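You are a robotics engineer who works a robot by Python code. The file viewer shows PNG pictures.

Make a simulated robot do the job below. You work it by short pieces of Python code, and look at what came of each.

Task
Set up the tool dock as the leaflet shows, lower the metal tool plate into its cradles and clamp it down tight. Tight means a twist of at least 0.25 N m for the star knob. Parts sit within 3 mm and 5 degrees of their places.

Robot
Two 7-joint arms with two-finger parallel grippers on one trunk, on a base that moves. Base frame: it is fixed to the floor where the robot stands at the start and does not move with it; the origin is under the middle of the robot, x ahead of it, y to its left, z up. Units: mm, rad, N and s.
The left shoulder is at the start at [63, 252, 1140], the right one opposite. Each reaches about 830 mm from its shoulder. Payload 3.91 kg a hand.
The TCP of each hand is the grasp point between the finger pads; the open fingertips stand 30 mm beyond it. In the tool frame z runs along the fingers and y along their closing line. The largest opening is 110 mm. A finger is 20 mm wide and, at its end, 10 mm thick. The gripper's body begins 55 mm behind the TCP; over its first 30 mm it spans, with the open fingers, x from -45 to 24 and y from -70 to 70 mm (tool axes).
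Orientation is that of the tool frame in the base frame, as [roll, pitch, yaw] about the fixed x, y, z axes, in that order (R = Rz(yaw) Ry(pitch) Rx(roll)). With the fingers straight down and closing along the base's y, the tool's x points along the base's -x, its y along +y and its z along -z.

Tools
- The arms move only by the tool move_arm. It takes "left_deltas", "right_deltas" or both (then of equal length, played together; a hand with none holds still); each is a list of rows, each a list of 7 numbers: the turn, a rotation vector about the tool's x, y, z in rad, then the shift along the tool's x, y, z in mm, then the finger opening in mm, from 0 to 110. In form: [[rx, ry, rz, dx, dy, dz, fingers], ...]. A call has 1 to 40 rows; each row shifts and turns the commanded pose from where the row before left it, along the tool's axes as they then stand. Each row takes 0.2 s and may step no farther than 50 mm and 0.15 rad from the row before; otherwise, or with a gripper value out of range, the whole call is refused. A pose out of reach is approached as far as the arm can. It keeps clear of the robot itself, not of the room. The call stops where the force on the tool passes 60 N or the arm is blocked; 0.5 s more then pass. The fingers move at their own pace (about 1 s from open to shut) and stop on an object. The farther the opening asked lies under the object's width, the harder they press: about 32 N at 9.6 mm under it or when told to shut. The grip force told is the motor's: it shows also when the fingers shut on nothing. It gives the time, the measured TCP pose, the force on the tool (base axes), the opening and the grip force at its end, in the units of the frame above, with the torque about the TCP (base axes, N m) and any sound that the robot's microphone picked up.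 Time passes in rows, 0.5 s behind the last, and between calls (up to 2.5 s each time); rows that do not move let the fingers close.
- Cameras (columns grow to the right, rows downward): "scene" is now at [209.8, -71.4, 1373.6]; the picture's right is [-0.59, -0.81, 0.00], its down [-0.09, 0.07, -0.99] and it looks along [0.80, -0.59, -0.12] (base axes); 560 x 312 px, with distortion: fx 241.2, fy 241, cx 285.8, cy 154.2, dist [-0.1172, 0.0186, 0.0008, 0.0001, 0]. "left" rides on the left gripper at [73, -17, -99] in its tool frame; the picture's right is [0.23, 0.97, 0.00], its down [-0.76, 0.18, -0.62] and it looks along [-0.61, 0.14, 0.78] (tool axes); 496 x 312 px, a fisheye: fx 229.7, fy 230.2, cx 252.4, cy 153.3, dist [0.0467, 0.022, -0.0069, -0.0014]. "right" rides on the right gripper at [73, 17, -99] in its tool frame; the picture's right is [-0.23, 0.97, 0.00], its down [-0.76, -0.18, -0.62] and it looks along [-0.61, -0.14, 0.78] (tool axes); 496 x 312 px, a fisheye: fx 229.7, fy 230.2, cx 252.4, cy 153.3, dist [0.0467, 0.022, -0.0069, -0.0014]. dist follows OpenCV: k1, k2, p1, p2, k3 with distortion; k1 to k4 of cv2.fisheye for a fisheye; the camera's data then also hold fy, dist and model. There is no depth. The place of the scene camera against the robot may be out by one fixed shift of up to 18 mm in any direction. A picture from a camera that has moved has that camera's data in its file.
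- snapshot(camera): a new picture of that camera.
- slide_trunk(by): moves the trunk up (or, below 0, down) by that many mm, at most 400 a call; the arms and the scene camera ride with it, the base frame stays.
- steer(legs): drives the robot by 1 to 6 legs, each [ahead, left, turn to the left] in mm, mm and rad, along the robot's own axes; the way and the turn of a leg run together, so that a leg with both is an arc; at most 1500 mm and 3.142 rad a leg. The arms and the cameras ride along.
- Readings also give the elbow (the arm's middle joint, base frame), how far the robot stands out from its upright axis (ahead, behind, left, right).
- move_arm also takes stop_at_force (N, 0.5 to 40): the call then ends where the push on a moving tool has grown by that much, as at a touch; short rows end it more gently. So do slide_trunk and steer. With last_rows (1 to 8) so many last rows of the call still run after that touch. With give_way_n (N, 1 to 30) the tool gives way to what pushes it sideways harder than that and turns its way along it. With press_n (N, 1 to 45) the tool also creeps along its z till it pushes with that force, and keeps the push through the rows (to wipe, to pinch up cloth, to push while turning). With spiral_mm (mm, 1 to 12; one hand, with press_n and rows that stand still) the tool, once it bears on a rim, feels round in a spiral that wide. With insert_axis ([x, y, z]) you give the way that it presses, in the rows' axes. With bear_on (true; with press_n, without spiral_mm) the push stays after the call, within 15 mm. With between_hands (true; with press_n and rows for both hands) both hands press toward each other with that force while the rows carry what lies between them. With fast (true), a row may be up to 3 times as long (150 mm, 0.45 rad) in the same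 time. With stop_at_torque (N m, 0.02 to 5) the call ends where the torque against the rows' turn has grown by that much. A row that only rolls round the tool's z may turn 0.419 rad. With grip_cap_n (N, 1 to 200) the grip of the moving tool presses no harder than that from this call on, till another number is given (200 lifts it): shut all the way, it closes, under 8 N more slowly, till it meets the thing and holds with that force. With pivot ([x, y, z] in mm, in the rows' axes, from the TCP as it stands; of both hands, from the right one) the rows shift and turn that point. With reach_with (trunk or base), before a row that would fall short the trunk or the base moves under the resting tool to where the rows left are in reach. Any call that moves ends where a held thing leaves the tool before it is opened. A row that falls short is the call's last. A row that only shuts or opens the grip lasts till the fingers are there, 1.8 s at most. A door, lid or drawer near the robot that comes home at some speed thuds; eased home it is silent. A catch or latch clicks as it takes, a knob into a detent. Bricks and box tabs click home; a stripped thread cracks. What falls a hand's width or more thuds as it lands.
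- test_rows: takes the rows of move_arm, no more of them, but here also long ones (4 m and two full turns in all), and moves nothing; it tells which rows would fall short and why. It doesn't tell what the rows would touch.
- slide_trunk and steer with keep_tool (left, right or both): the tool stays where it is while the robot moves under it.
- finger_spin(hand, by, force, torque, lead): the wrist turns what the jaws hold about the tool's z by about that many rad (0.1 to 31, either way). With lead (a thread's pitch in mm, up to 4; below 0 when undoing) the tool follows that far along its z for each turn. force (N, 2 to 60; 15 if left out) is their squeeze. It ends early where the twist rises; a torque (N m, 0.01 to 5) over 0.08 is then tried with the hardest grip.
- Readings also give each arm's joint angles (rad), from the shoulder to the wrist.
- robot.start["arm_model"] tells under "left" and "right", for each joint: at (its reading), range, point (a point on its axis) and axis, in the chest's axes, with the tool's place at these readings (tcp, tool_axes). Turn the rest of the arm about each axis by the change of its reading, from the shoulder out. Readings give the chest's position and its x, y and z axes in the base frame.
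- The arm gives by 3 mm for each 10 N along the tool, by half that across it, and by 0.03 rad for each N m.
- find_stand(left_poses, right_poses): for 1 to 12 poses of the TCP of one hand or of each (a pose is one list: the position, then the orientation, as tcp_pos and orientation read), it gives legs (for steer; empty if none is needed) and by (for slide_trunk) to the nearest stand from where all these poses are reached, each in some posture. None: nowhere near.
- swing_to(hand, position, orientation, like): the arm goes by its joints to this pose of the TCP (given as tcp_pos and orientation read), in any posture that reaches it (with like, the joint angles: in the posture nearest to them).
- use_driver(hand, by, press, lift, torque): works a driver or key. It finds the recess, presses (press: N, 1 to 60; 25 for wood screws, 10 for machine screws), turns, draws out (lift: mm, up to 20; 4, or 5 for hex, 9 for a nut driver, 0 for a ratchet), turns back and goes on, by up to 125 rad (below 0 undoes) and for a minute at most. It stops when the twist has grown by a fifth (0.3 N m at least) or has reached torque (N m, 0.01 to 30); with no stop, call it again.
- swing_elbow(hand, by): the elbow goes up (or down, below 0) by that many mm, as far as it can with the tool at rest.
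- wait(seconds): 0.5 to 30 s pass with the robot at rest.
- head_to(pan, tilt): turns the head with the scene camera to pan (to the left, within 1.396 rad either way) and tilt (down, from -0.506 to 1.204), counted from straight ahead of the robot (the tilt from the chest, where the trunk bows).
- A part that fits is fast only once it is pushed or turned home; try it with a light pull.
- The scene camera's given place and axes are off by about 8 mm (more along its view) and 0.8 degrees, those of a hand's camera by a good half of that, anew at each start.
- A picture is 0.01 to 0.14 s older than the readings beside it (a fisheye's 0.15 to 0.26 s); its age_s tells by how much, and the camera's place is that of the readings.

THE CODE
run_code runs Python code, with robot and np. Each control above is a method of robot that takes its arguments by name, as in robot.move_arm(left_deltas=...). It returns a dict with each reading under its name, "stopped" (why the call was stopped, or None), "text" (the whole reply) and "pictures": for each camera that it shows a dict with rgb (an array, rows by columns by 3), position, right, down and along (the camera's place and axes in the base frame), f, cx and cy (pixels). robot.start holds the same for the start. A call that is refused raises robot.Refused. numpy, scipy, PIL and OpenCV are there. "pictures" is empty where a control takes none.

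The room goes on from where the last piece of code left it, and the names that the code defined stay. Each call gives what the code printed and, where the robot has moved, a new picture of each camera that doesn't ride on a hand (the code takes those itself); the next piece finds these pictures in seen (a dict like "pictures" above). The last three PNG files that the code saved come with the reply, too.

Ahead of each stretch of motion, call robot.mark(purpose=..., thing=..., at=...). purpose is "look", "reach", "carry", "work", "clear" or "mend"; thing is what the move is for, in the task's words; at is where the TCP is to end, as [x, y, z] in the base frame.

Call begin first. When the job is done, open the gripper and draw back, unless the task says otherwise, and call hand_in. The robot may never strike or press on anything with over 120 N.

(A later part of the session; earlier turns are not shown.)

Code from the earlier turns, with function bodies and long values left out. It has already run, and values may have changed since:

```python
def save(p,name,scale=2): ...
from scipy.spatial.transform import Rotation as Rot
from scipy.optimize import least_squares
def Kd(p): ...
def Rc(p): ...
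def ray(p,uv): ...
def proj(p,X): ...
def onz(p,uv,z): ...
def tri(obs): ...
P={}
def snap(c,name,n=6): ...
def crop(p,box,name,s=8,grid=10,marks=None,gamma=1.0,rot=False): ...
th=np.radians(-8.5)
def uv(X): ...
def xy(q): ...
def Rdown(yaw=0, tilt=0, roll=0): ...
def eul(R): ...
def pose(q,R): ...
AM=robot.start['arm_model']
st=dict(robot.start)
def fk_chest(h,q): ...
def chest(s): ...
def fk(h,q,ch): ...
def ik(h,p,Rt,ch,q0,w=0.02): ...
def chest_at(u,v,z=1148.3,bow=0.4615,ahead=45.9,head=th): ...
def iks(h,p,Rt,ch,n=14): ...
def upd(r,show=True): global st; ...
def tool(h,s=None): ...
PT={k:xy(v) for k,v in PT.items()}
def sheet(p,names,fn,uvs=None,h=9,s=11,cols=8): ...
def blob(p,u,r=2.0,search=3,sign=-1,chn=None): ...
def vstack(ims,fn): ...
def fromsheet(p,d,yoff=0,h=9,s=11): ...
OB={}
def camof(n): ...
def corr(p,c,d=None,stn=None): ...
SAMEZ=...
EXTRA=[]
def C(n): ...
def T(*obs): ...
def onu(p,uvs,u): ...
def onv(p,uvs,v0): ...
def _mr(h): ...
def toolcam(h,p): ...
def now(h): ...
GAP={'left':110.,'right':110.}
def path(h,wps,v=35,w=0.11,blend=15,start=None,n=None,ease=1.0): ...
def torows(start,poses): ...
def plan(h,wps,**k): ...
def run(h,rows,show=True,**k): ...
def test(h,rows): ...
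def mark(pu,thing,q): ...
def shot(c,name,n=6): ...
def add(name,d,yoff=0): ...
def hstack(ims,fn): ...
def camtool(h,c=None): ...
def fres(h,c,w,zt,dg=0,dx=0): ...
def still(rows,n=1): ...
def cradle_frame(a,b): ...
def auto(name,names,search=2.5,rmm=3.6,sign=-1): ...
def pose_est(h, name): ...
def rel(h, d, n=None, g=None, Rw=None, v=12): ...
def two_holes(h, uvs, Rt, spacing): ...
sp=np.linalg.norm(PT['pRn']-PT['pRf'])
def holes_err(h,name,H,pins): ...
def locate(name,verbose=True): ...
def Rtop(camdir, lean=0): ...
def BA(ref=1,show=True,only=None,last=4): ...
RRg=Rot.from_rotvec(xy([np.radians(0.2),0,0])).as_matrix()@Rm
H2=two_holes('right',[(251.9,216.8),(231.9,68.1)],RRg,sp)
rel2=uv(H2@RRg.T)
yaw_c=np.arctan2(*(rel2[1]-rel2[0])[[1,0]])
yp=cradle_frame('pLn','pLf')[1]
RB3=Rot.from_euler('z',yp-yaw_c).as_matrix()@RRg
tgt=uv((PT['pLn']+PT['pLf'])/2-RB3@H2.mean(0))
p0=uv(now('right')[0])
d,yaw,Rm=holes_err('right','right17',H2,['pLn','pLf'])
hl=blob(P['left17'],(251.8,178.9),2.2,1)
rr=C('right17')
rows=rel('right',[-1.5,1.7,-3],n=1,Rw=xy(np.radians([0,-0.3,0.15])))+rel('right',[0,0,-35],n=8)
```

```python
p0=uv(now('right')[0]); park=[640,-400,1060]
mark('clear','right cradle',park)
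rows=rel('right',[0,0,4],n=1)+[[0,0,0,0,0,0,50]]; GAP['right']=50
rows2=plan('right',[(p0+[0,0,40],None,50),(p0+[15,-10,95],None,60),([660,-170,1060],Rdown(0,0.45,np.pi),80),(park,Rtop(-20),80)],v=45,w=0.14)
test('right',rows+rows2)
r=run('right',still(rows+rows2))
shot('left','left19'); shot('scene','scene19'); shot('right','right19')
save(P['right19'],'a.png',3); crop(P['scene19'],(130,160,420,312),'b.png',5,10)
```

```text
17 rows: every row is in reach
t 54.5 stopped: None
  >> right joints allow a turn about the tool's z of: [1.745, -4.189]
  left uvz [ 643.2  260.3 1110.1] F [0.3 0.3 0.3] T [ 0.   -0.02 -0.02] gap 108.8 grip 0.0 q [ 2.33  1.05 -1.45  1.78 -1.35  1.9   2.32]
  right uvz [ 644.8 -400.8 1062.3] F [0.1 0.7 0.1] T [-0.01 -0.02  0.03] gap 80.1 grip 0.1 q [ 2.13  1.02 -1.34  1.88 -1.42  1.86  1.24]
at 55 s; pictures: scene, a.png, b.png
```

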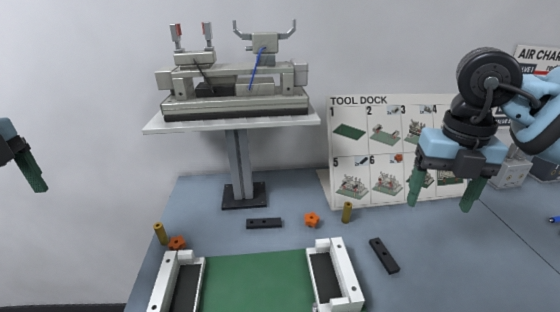

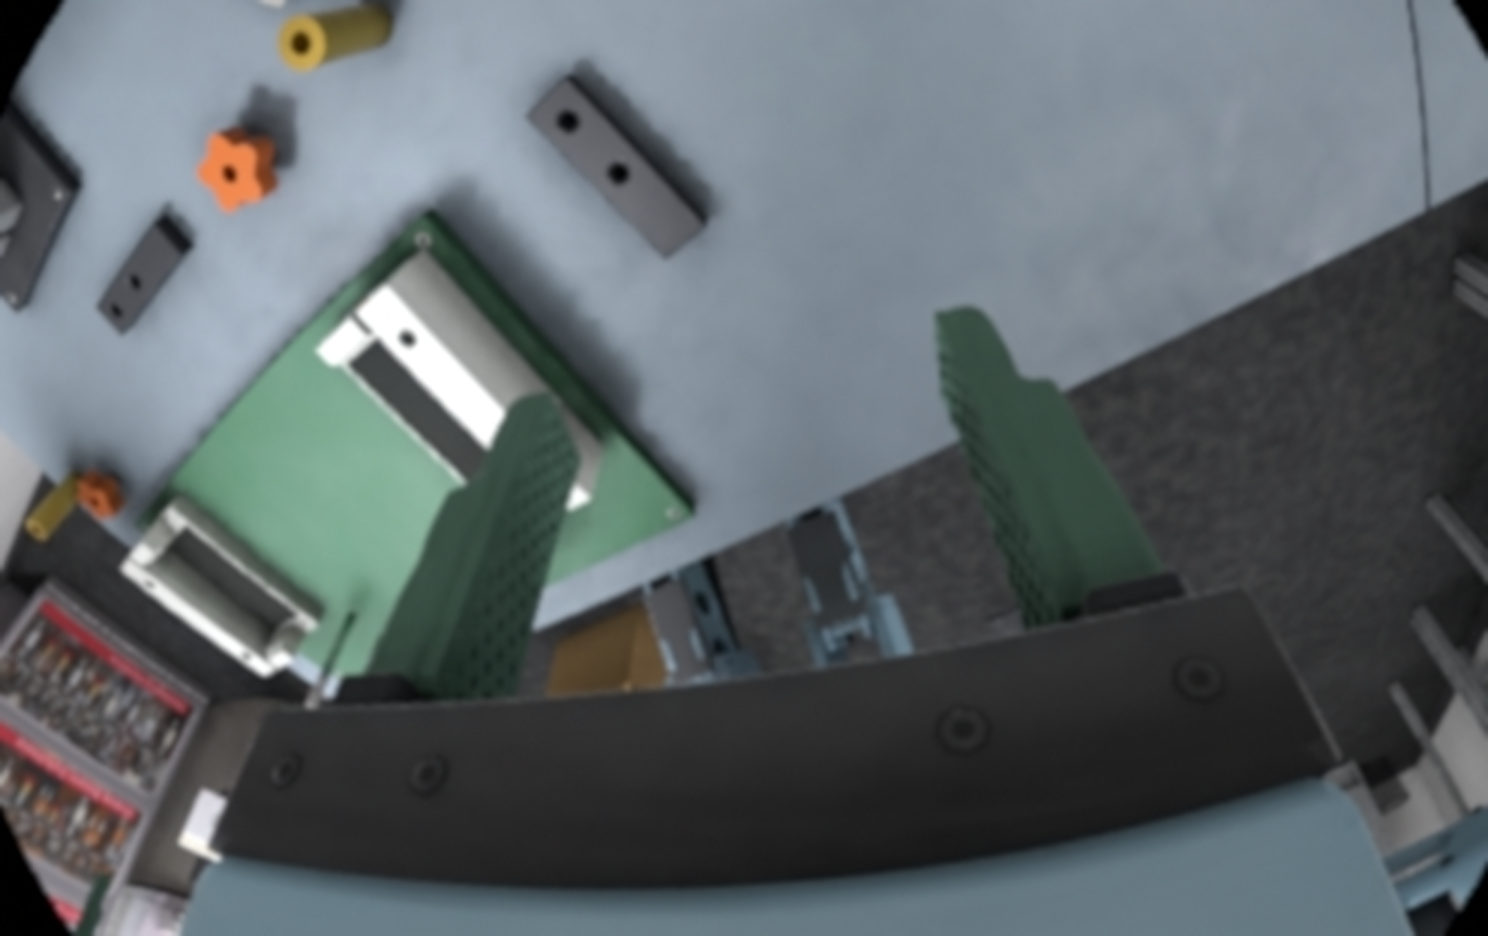

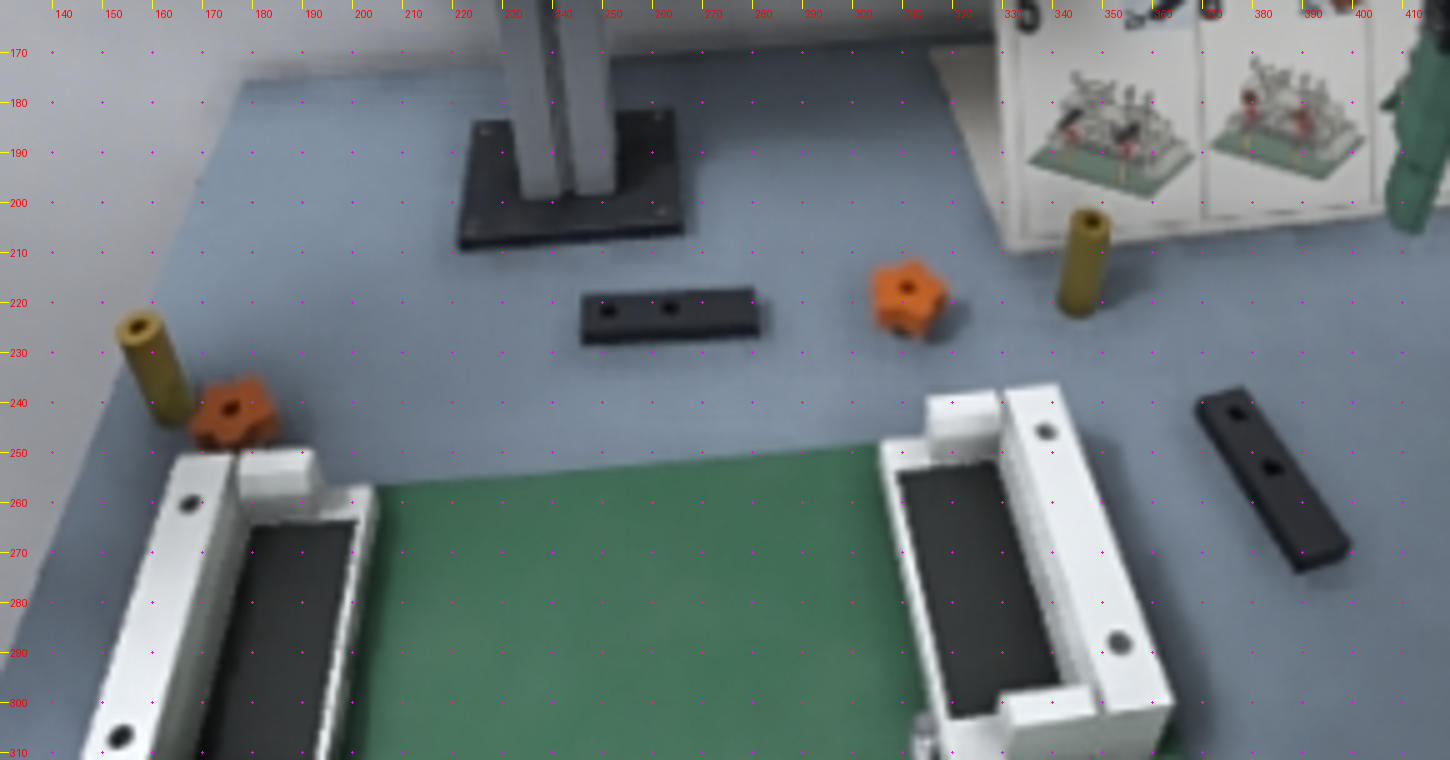

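```python
for a,b in [('dRn','pRn'),('dRf','pRf'),('dLn','pLn'),('dLf','pLf')]: PT[a]=PT[b]+[0,0,15.0]
SAMEZ.append(['dRn','dRf','dLn','dLf'])
o1=auto('scene19',['slL','slR','knR','knL2','bLm','bLe','bRm','bRe','dRn','dRf','dLn','dLf'],2)
o2=auto('right19',['slR','knR','bLm','bLe','bRm','bRe','dRf','dLf'],3,rmm=3.2)
o3=auto('left19',['slL','knL2','bLe','dLn','dLf'],2)
vstack([sheet(C(n),list(o),None,uvs=o) for n,o in [('scene19',o1),('right19',o2),('left19',o3)]],'a.png')
mark('reach','metal tool plate',[907,-104,1235])
r=upd(robot.slide_trunk(by=105)); print(r['chest position'],r['chest axes'],r['trunk travel left (down, up)'],r['stands out'],r['head pan, tilt'])
shot('scene','scene20'); shot('left','left20'); crop(P['scene20'],(130,40,330,180),'b.png',8,10)
```

```text
t 56.3 stopped: None
  left uvz [ 645.3  259.9 1212.4] F [0.4 0.3 0.4] T [-0.01 -0.    0.02] gap 108.8 grip 0.1 q [ 1.78  0.91 -1.18  1.57 -1.54  2.    2.23]
  right uvz [ 643.9 -399.3 1164.8] F [-0.4  1.3  0.5] T [-0.01  0.01 -0.04] gap 80.1 grip 0.1 q [ 1.64  0.88 -1.13  1.68 -1.59  1.95  1.13]
[150.5, -114.2, 1253.1] [[0.9763, -0.1386, -0.1664], [0.1406, 0.9901, 0.0], [0.1647, -0.0234, 0.9861]] [-505.0, 10.0] [559.0, 280.0, 573.0, 569.0] [-0.148, 0.553]
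at 56 s; pictures: scene, a.png, b.png
```

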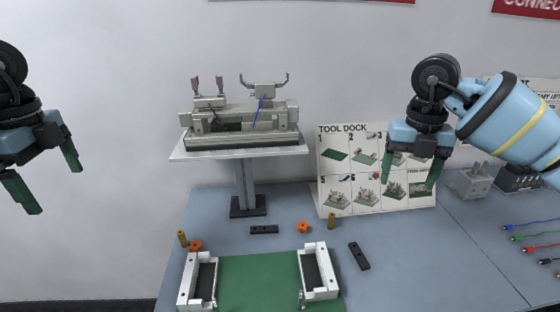

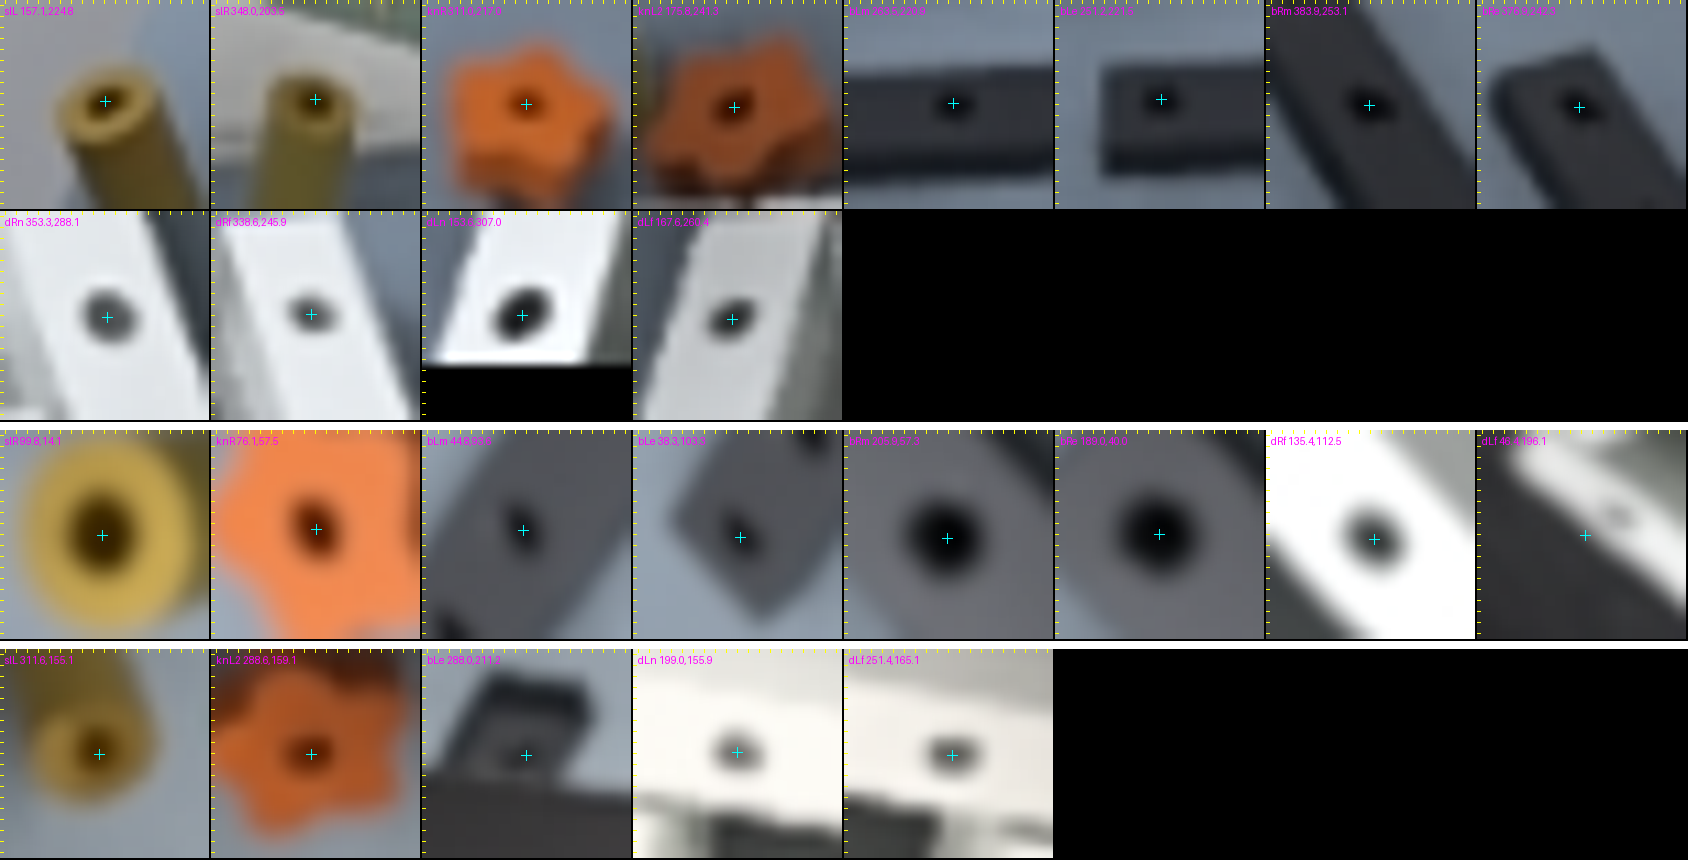

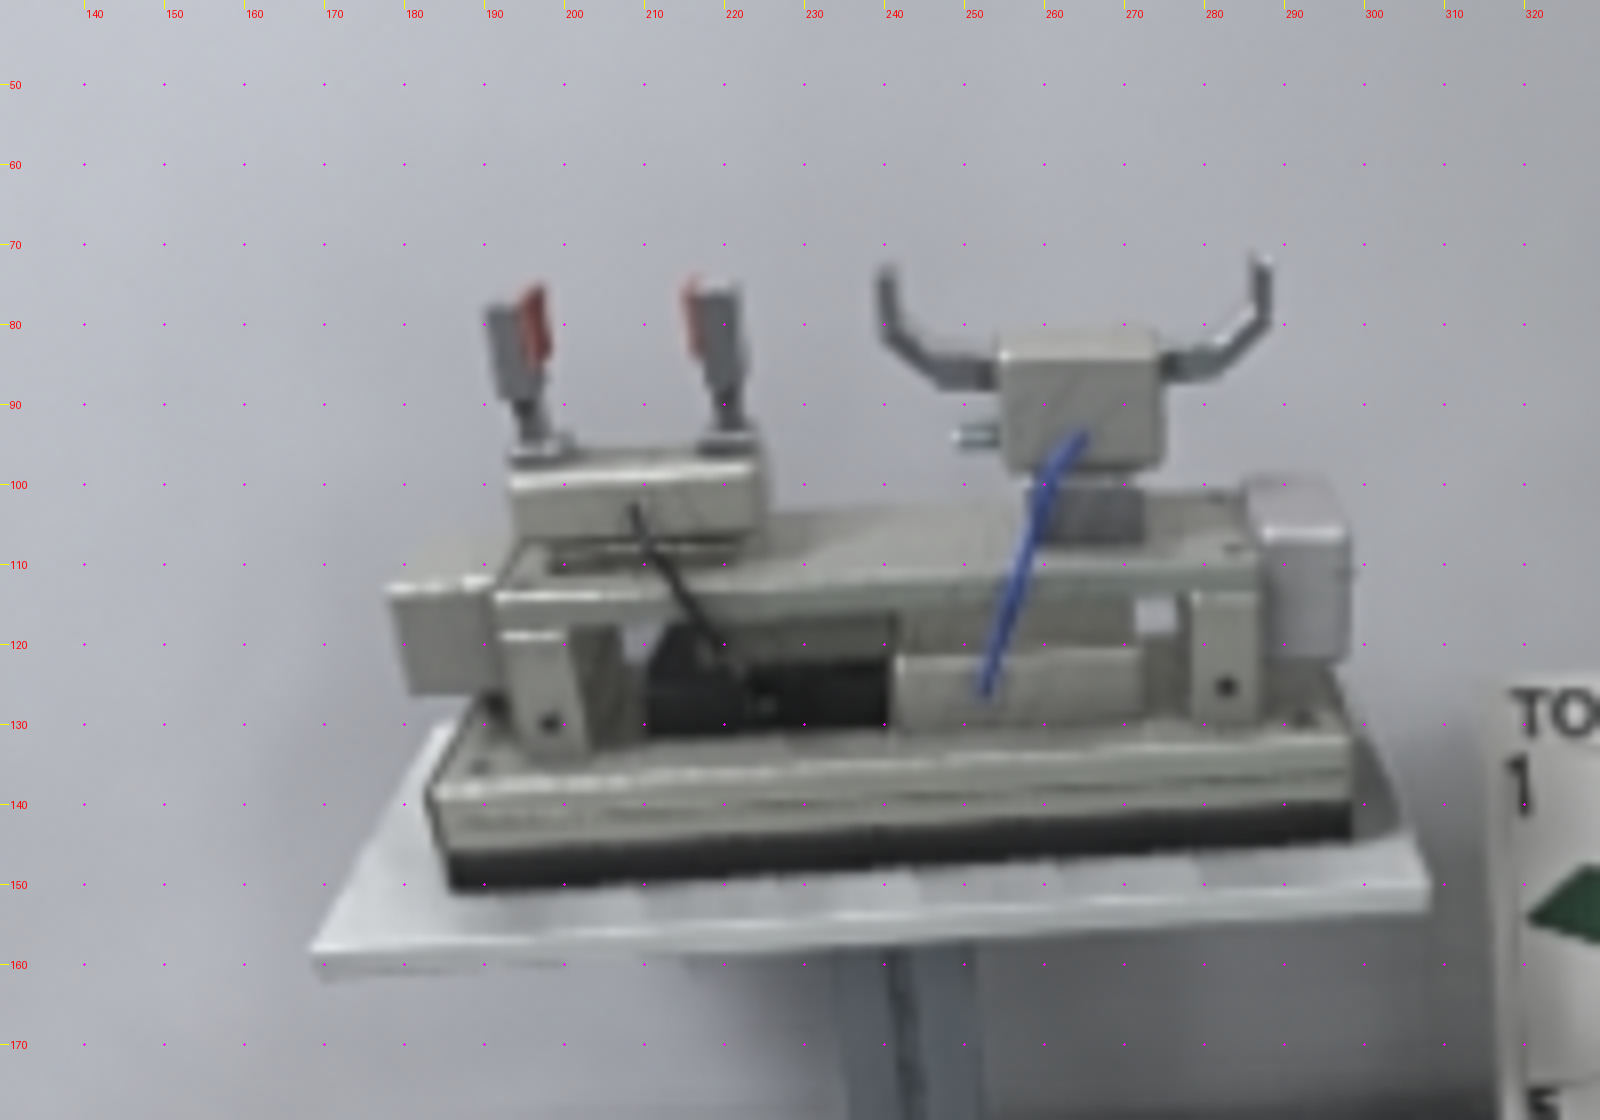

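```python
OB['right19']['dLf']=np.array([49.3,194.4])+[0,0]
OB['right19'].pop('dLf')
auto('scene20',['slL','slR','knR','bLm','bLe','bRm','bRe','dRn','dRf','dLn','dLf'],2)
for a,b in [('dRn','pRn'),('dRf','pRf'),('dLn','pLn'),('dLf','pLf')]: EXTRA.append(lambda cal,pt,a=a,b=b:(pt[a][:2]-pt[b][:2])/0.4)
BA(only=['dRn','dRf','dLn','dLf','stR','stL','poL','poR'])
l20=C('left20'); b=st['robot x, y, heading']; bu=uv([b[0],b[1],0]); print(bu)
mk=[xy([bu[0]+a,bu[1]+c_,z]) for z in [850] for a in [0,100,200] for c_ in [0,170]]
crop(l20,(0,0,260,312),'a.png',5,20,marks=proj(l20,mk),gamma=0.8); print(proj(l20,mk))
```

```text
left [ 1.23 -1.24 -3.04] [ 0.39 -0.04  0.3 ]
right [ 2.53 -6.06  3.27] [-0.18  0.16 -0.01]
scene [ 3.86 10.85 -6.84] [ 0.49 -0.8  -0.46]
{0: (array([0.35, 0.57]), np.float64(-0.03)), 1: (array([0., 0.]), np.float64(0.0))} finger [ 9.48 26.95  0.55]
scene19 rms 0.09 [-0.27  0.13  0.06] [ 0.01  0.   -0.  ] []
right19 rms 0.09 [ 0.64 -0.83 -0.29] [-0.02 -0.02 -0.02] []
left19 rms 0.14 [ 0.58 -0.28 -0.45] [ 0.   -0.01  0.01] []
scene20 rms 0.13 [0.01 0.01 0.24] [0.   0.   0.01] []
poR [ 523.3 -170.5  946.5] [0.6 0.5 0.8]
poL [525.4   5.6 946.5] [0.6 0.5 0.8]
stR [ 554.2 -171.3  955. ] [0.5 0.5 0.8]
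stL [555.9   4.9 955. ] [0.6 0.5 0.8]
dRn [ 589.9 -250.1  912.9] [0.6 0.5 0.8]
dRf [ 680.  -251.1  912.9] [0.5 0.5 0.8]
dLn [592.9  84.  912.9] [0.6 0.5 0.8]
dLf [683.1  83.  912.9] [0.6 0.5 0.8]
[171.67 -93.96   0.  ]
[[ 71.9  141.81]
 [ 58.72  89.45]
 [ 99.36 147.43]
 [ 88.96  93.4 ]
 [129.93 153.47]
 [123.63  98.33]]
at 56 s; pictures: a.png
```

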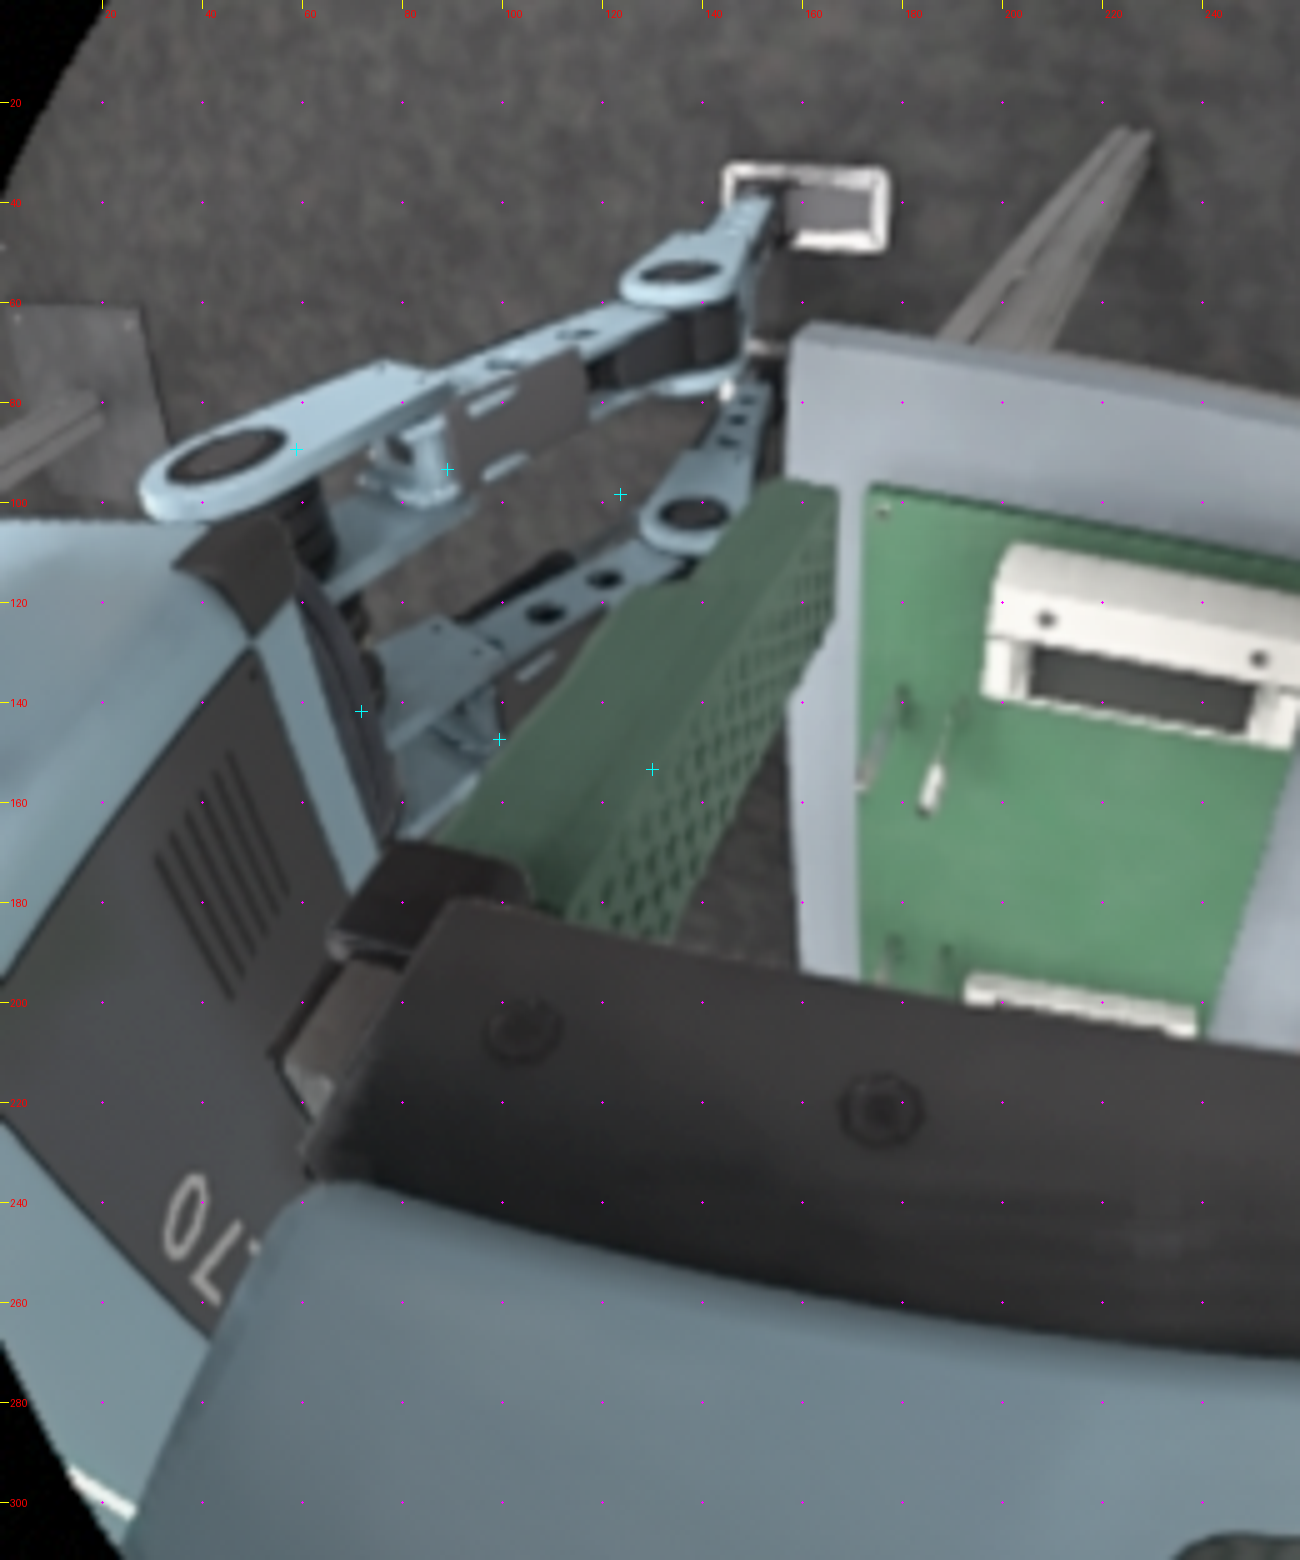

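```python
def chest_hi(ub,vb,hd): return chest_at(ub,vb,z=1253,bow=0.167,ahead=-6,head=th+np.radians(hd))
lo,hi=np.array(AM['left']['range']).T
seq=[([760,-60,1330],90),([907,-104,1325],90),([907,-104,1235],90),([770,-104,1262],90),([750,-80,1262],0),([720,-50,1262],-90),([636,-48,1200],-90),([636,-48,1000],-90)]
def ikm(h,p,Rt,ch,q0):
    lo,hi=np.array(AM[h]['range']).T
    def f(q):
        a,B,_,_=fk(h,q,ch); m=np.maximum(0,0.35-np.minimum(q-lo,hi-q))
        return np.r_[(a-p)/20,Rot.from_matrix(B@Rt.T).as_rotvec()*10,0.01*(q-q0),m*0.3]
    s=least_squares(f,np.clip(q0,lo+.02,hi-.02),bounds=(lo+.01,hi-.01),max_nfev=60); e=f(s.x)
    return s.x,np.linalg.norm(e[:3])*20,np.linalg.norm(e[3:6])/10
for ub,vb,hd in [(270,-230,-30),(270,-180,-30),(270,-290,-30),(250,-200,-40),(300,-230,-15),(230,-230,-45)]:
    ch=chest_hi(ub,vb,hd); q=np.array([2.5,0.9,-1.9,1.4,-1.2,1.8,2.2]); print(ub,vb,hd,uv(fk('left',q,ch)[2][1]).round())
    for tp,cd in seq:
        q,e,er=ikm('left',xy(tp),Rtop(cd),ch,q); print('   ',tp,q,round(e,1),round(er,3),uv(fk('left',q,ch)[2][3]).round())
```

```text
270 -230 -30 [ 408.  -19. 1250.]
    [760, -60, 1330] [ 2.79  1.14 -2.02  1.8  -1.04  1.98  2.76] 0.0 0.0 [ 634.  187. 1385.]
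    [907, -104, 1325] [ 2.6   0.77 -2.27  1.14 -1.03  1.79  2.31] 0.0 0.0 [ 671.   77. 1432.]
    [907, -104, 1235] [ 2.49  0.9  -2.22  1.36 -1.14  1.65  2.42] 0.0 0.0 [ 684.  107. 1389.]
    [770, -104, 1262] [ 2.71  1.09 -2.14  1.89 -1.09  1.75  2.81] 0.0 0.0 [ 647.  171. 1385.]
    [750, -80, 1262] [ 2.69  1.2  -2.04  1.98 -1.11  1.83  1.28] 0.0 0.0 [ 641.  194. 1360.]
    [720, -50, 1262] [ 2.68  1.32 -1.95  2.09 -1.09  1.93 -0.23] 0.0 0.0 [ 628.  219. 1331.]
    [636, -48, 1200] [ 2.64  1.47 -1.9   2.47 -1.06  1.85  0.  ] 0.0 0.0 [ 611.  243. 1291.]
    [636, -48, 1000] [ 2.12  1.53 -2.22  2.5  -1.73  1.41 -0.07] 11.5 0.053 [ 609.  248. 1246.]
270 -180 -30 [ 408.   31. 1250.]
    [760, -60, 1330] [ 2.79  1.   -2.1   1.77 -0.98  1.86  2.8 ] 0.0 0.0 [ 639.  205. 1417.]
    [907, -104, 1325] [ 2.55  0.65 -2.26  1.07 -0.97  1.77  2.35] 0.0 0.0 [ 677.   88. 1439.]
    [907, -104, 1235] [ 2.44  0.78 -2.22  1.3  -1.08  1.61  2.46] 0.0 0.0 [ 693.  117. 1400.]
    [770, -104, 1262] [ 2.7   0.93 -2.2   1.84 -1.02  1.63  2.84] 0.0 0.0 [ 655.  180. 1418.]
    [750, -80, 1262] [ 2.65  1.05 -2.07  1.94 -1.06  1.73  1.34] 0.0 0.0 [ 655.  207. 1390.]
    [720, -50, 1262] [ 2.67  1.17 -2.    2.06 -1.06  1.8  -0.17] 0.0 0.0 [ 644.  237. 1367.]
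    [636, -48, 1200] [ 2.63  1.27 -1.96  2.43 -1.06  1.69  0.09] 0.0 0.0 [ 638.  256. 1339.]
    [636, -48, 1000] [ 2.09  1.29 -2.22  2.5  -1.74  1.32  0.15] 5.5 0.026 [ 664.  245. 1273.]
270 -290 -30 [ 408.  -79. 1250.]
    [760, -60, 1330] [ 2.96  1.26 -2.18  1.81 -1.09  2.    2.65] 15.3 0.042 [ 614.  159. 1362.]
    [907, -104, 1325] [ 2.66  0.89 -2.27  1.18 -1.11  1.85  2.25] 0.0 0.0 [ 662.   57. 1418.]
    [907, -104, 1235] [ 2.55  1.04 -2.23  1.39 -1.21  1.7   2.34] 0.0 0.0 [ 670.   87. 1374.]
    [770, -104, 1262] [ 2.71  1.28 -2.06  1.93 -1.16  1.9   2.74] 0.0 0.0 [ 633.  150. 1343.]
    [750, -80, 1262] [ 2.69  1.37 -1.96  2.   -1.17  1.98  1.2 ] 0.0 0.0 [ 623.  168. 1318.]
    [720, -50, 1262] [ 2.96  1.46 -2.18  2.09 -1.14  2.   -0.35] 14.4 0.028 [ 604.  187. 1301.]
    [636, -48, 1200] [ 1.03  1.97 -0.41  2.47 -1.03  1.66 -0.37] 0.0 0.0 [ 502.  227. 1347.]
    [636, -48, 1000] [ 0.15  2.09 -0.57  2.5  -1.62  0.82 -0.26] 11.4 0.053 [ 581.  165. 1400.]
250 -200 -40 [ 422.  -16. 1250.]
    [760, -60, 1330] [ 2.96  1.27 -2.16  1.86 -1.07  2.    2.88] 16.9 0.047 [ 666.  185. 1360.]
    [907, -104, 1325] [ 2.69  0.96 -2.26  1.22 -1.15  1.88  2.41] 0.0 0.0 [ 694.   94. 1411.]
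    [907, -104, 1235] [ 2.59  1.1  -2.24  1.43 -1.24  1.73  2.5 ] 0.0 0.0 [ 704.  121. 1367.]
    [770, -104, 1262] [ 2.74  1.27 -2.09  1.94 -1.15  1.89  2.93] 0.0 0.0 [ 682.  172. 1344.]
    [750, -80, 1262] [ 2.68  1.37 -1.95  2.03 -1.15  1.98  1.41] 0.0 0.0 [ 677.  189. 1319.]
    [720, -50, 1262] [ 2.96  1.45 -2.16  2.14 -1.1   2.   -0.12] 9.8 0.019 [ 662.  211. 1304.]
    [636, -48, 1200] [ 0.86  1.9  -0.2   2.5  -1.    1.66 -0.06] 0.9 0.004 [ 593.  254. 1347.]
    [636, -48, 1000] [-0.13  2.22 -0.34  2.5  -1.56  0.69 -0.  ] 18.7 0.088 [ 660.  139. 1426.]
300 -230 -15 [ 378.   10. 1250.]
    [760, -60, 1330] [ 2.69  0.81 -2.05  1.68 -0.93  1.76  2.61] 0.0 0.0 [ 587.  184. 1444.]
    [907, -104, 1325] [ 2.46  0.39 -2.24  0.9  -0.86  1.74  2.17] 0.0 0.0 [ 647.   47. 1444.]
    [907, -104, 1235] [ 2.37  0.51 -2.22  1.16 -0.96  1.55  2.29] 0.0 0.0 [ 660.   81. 1415.]
    [770, -104, 1262] [ 2.62  0.72 -2.16  1.76 -0.95  1.54  2.66] 0.0 0.0 [ 606.  157. 1445.]
    [750, -80, 1262] [ 2.53  0.86 -1.97  1.86 -1.04  1.66  1.18] 0.0 0.0 [ 609.  191. 1410.]
    [720, -50, 1262] [ 2.63  0.97 -2.02  1.98 -1.02  1.67 -0.38] 0.0 0.0 [ 584.  223. 1405.]
    [636, -48, 1200] [ 2.62  1.1  -2.01  2.36 -1.05  1.57 -0.13] 0.0 0.0 [ 569.  253. 1376.]
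    [636, -48, 1000] [ 2.09  1.1  -2.22  2.46 -1.73  1.24  0.03] 0.0 0.0 [ 615.  242. 1293.]
230 -230 -45 [ 418.  -62. 1250.]
    [760, -60, 1330] [ 2.96  1.46 -2.07  1.88 -1.19  2.    2.87] 63.1 0.206 [ 675.  145. 1304.]
    [907, -104, 1325] [ 2.78  1.13 -2.23  1.23 -1.3   1.99  2.37] 0.0 0.0 [ 693.   74. 1381.]
    [907, -104, 1235] [ 2.68  1.29 -2.22  1.44 -1.38  1.86  2.45] 0.0 0.0 [ 697.  102. 1331.]
    [770, -104, 1262] [ 2.96  1.45 -2.24  1.95 -1.23  2.    2.89] 15.9 0.031 [ 677.  143. 1302.]
    [750, -80, 1262] [ 2.96  1.52 -2.19  2.03 -1.23  2.    1.36] 38.6 0.083 [ 673.  151. 1281.]
    [720, -50, 1262] [ 0.86  2.18 -0.36  2.13 -0.96  1.66 -0.52] 0.0 0.0 [ 549.  203. 1407.]
    [636, -48, 1200] [ 1.16  2.22 -0.6   2.5  -0.98  1.57 -0.33] 0.0 0.0 [ 512.  234. 1373.]
    [636, -48, 1000] [ 0.23  2.22 -0.82  2.5  -1.55  0.64 -0.21] 17.4 0.081 [ 621.  129. 1435.]
at 56 s; pictures: none, as the robot has not moved
```

```python
rows=plan('left',[([645,255,1368],Rtop(118))],v=35,w=0.12)
test('left',rows)
r=run('left',rows)
```

```text
6 rows: every row is in reach
t 58.0 stopped: None
  >> left joints allow a turn about the tool's z of: [5.585, -0.524]
  left uvz [ 643.4  256.6 1369.4] F [-0.5 -0.7  0.1] T [-0.01 -0.    0.03] gap 108.8 grip 0.0 q [ 2.44  0.73 -1.76  1.21 -1.18  2.01  2.57]
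  right uvz [ 643.  -399.9 1166.8] F [0.7 0.1 0.4] T [-0.03 -0.   -0.02] gap 80.1 grip 0.1 q [ 1.66  0.88 -1.12  1.68 -1.58  1.96  1.13]
at 58 s; pictures: scene
```

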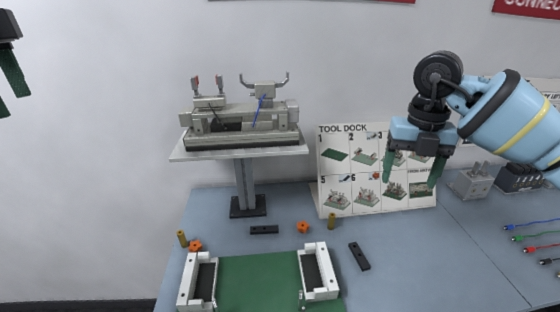

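```python
def leg_to(ub,vb,hd):
    b=st['robot x, y, heading']; d=xy([ub,vb,0])[:2]-np.array(b[:2]); dth=th+np.radians(hd)-b[2]
    a=-(b[2]+dth/2); Rz=np.array([[np.cos(a),-np.sin(a)],[np.sin(a),np.cos(a)]]); k=np.sinc(dth/2/np.pi)
    l=Rz@d/k; return [float(l[0]),float(l[1]),float(dth)]
lg=leg_to(268,-155,-29); print(lg)
r=upd(robot.steer(legs=[lg])); b=r['robot x, y, heading']; print(uv([b[0],b[1],0]),np.degrees(b[2]-th))
CUR=2
r=upd(robot.head_to(pan=0.5,tilt=0.55),False); print(r['head pan, tilt'])
shot('left','left21'); shot('scene','scene21')
save(P['left21'],'a.png',3); save(P['scene21'],'b.png',3)
```

```text
[109.69194956186196, -35.43274431231624, -0.5074984694978736]
t 60.3 stopped: None
  left uvz [ 851.  -76. 1370.] F [-0.8 -0.3 -0.1] T [0.01 0.   0.03] gap 108.8 grip 0.1 q [ 2.44  0.73 -1.76  1.21 -1.18  2.01  2.57]
  right uvz [ 534.  -650.3 1167.3] F [-0.1 -0.3 -1. ] T [0.   0.04 0.  ] gap 80.1 grip 0.1 q [ 1.66  0.88 -1.12  1.68 -1.58  1.96  1.14]
[ 275.18 -152.6     0.  ] -28.283890447398853
[0.497, 0.55]
at 62 s; pictures: scene, a.png, b.png
```

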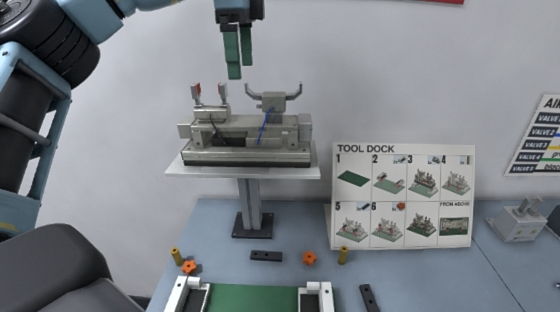

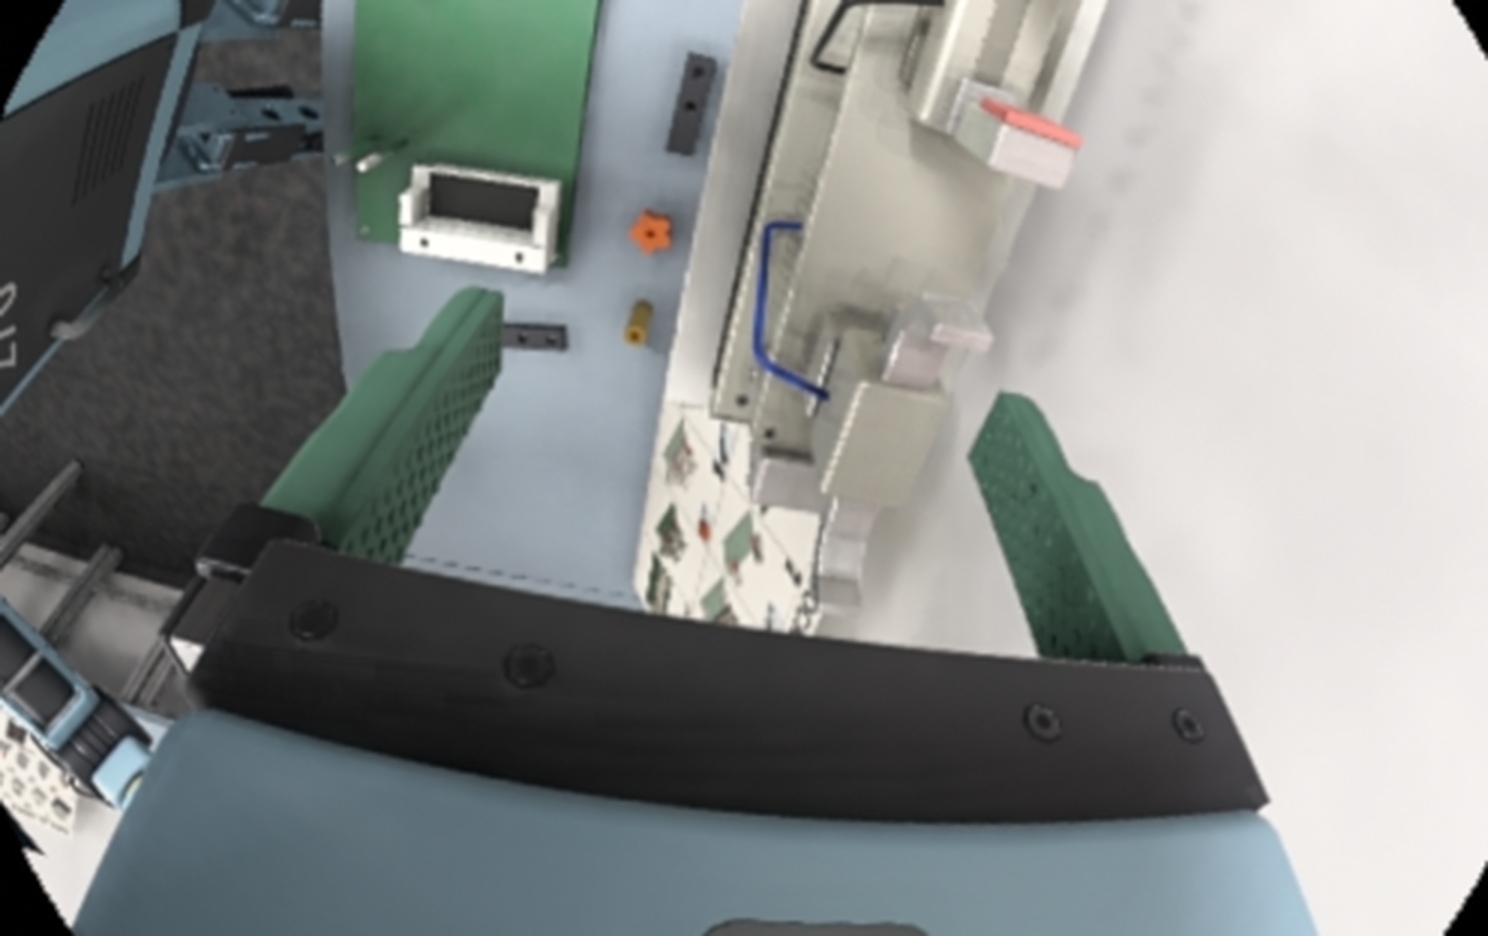

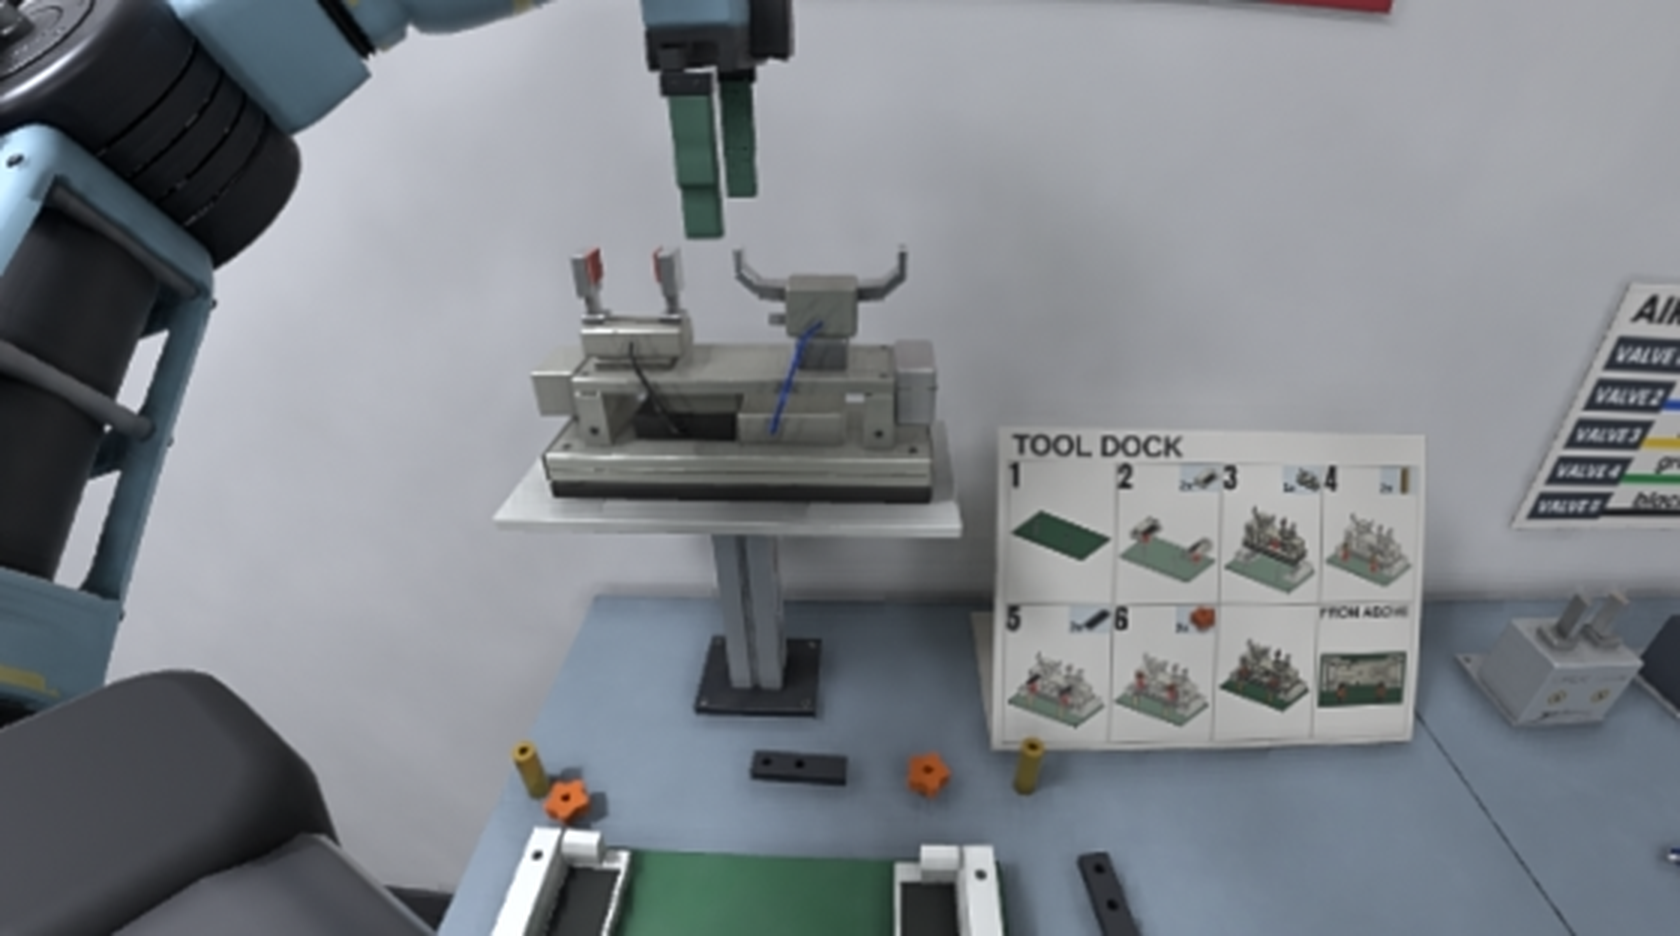

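```python
o1=auto('scene21',['slL','slR','knR','knL2','bLm','bLe','bRm','bRe','dRf','dLf'],2.5)
o2=auto('left21',['slR','knR','bLm','bLe','bRm','bRe','dRn','dRf'],2.5)
vstack([sheet(C(n),list(o),None,uvs=o) for n,o in [('scene21',o1),('left21',o2)]],'a.png')
BA(only=[])
crop(P['left21'],(220,0,380,215),'b.png',7,10,gamma=1.8)
crop(P['scene21'],(160,0,325,180),'c.png',8,10)
```

```text
left [ 1.17 -1.21 -2.9 ] [ 0.4  -0.02  0.3 ]
right [ 2.52 -6.02  3.32] [-0.17  0.16 -0.01]
scene [ 3.6  10.87 -6.93] [ 0.48 -0.8  -0.46]
{0: (array([0.39, 0.56]), np.float64(-0.03)), 2: (array([0.6 , 0.04]), np.float64(0.0)), 1: (array([0., 0.]), np.float64(0.0))} finger [ 9.47 26.9   0.51]
left19 rms 0.14 [ 0.55 -0.26 -0.5 ] [ 0.   -0.01  0.  ] []
scene20 rms 0.12 [ 0.06 -0.03  0.22] [-0.    0.    0.01] []
scene21 rms 0.09 [-0.34  0.44  0.06] [0.04 0.01 0.02] []
left21 rms 0.21 [ 0.39 -0.43 -0.28] [-0.01 -0.03  0.02] []
at 62 s; pictures: a.png, b.png, c.png
```

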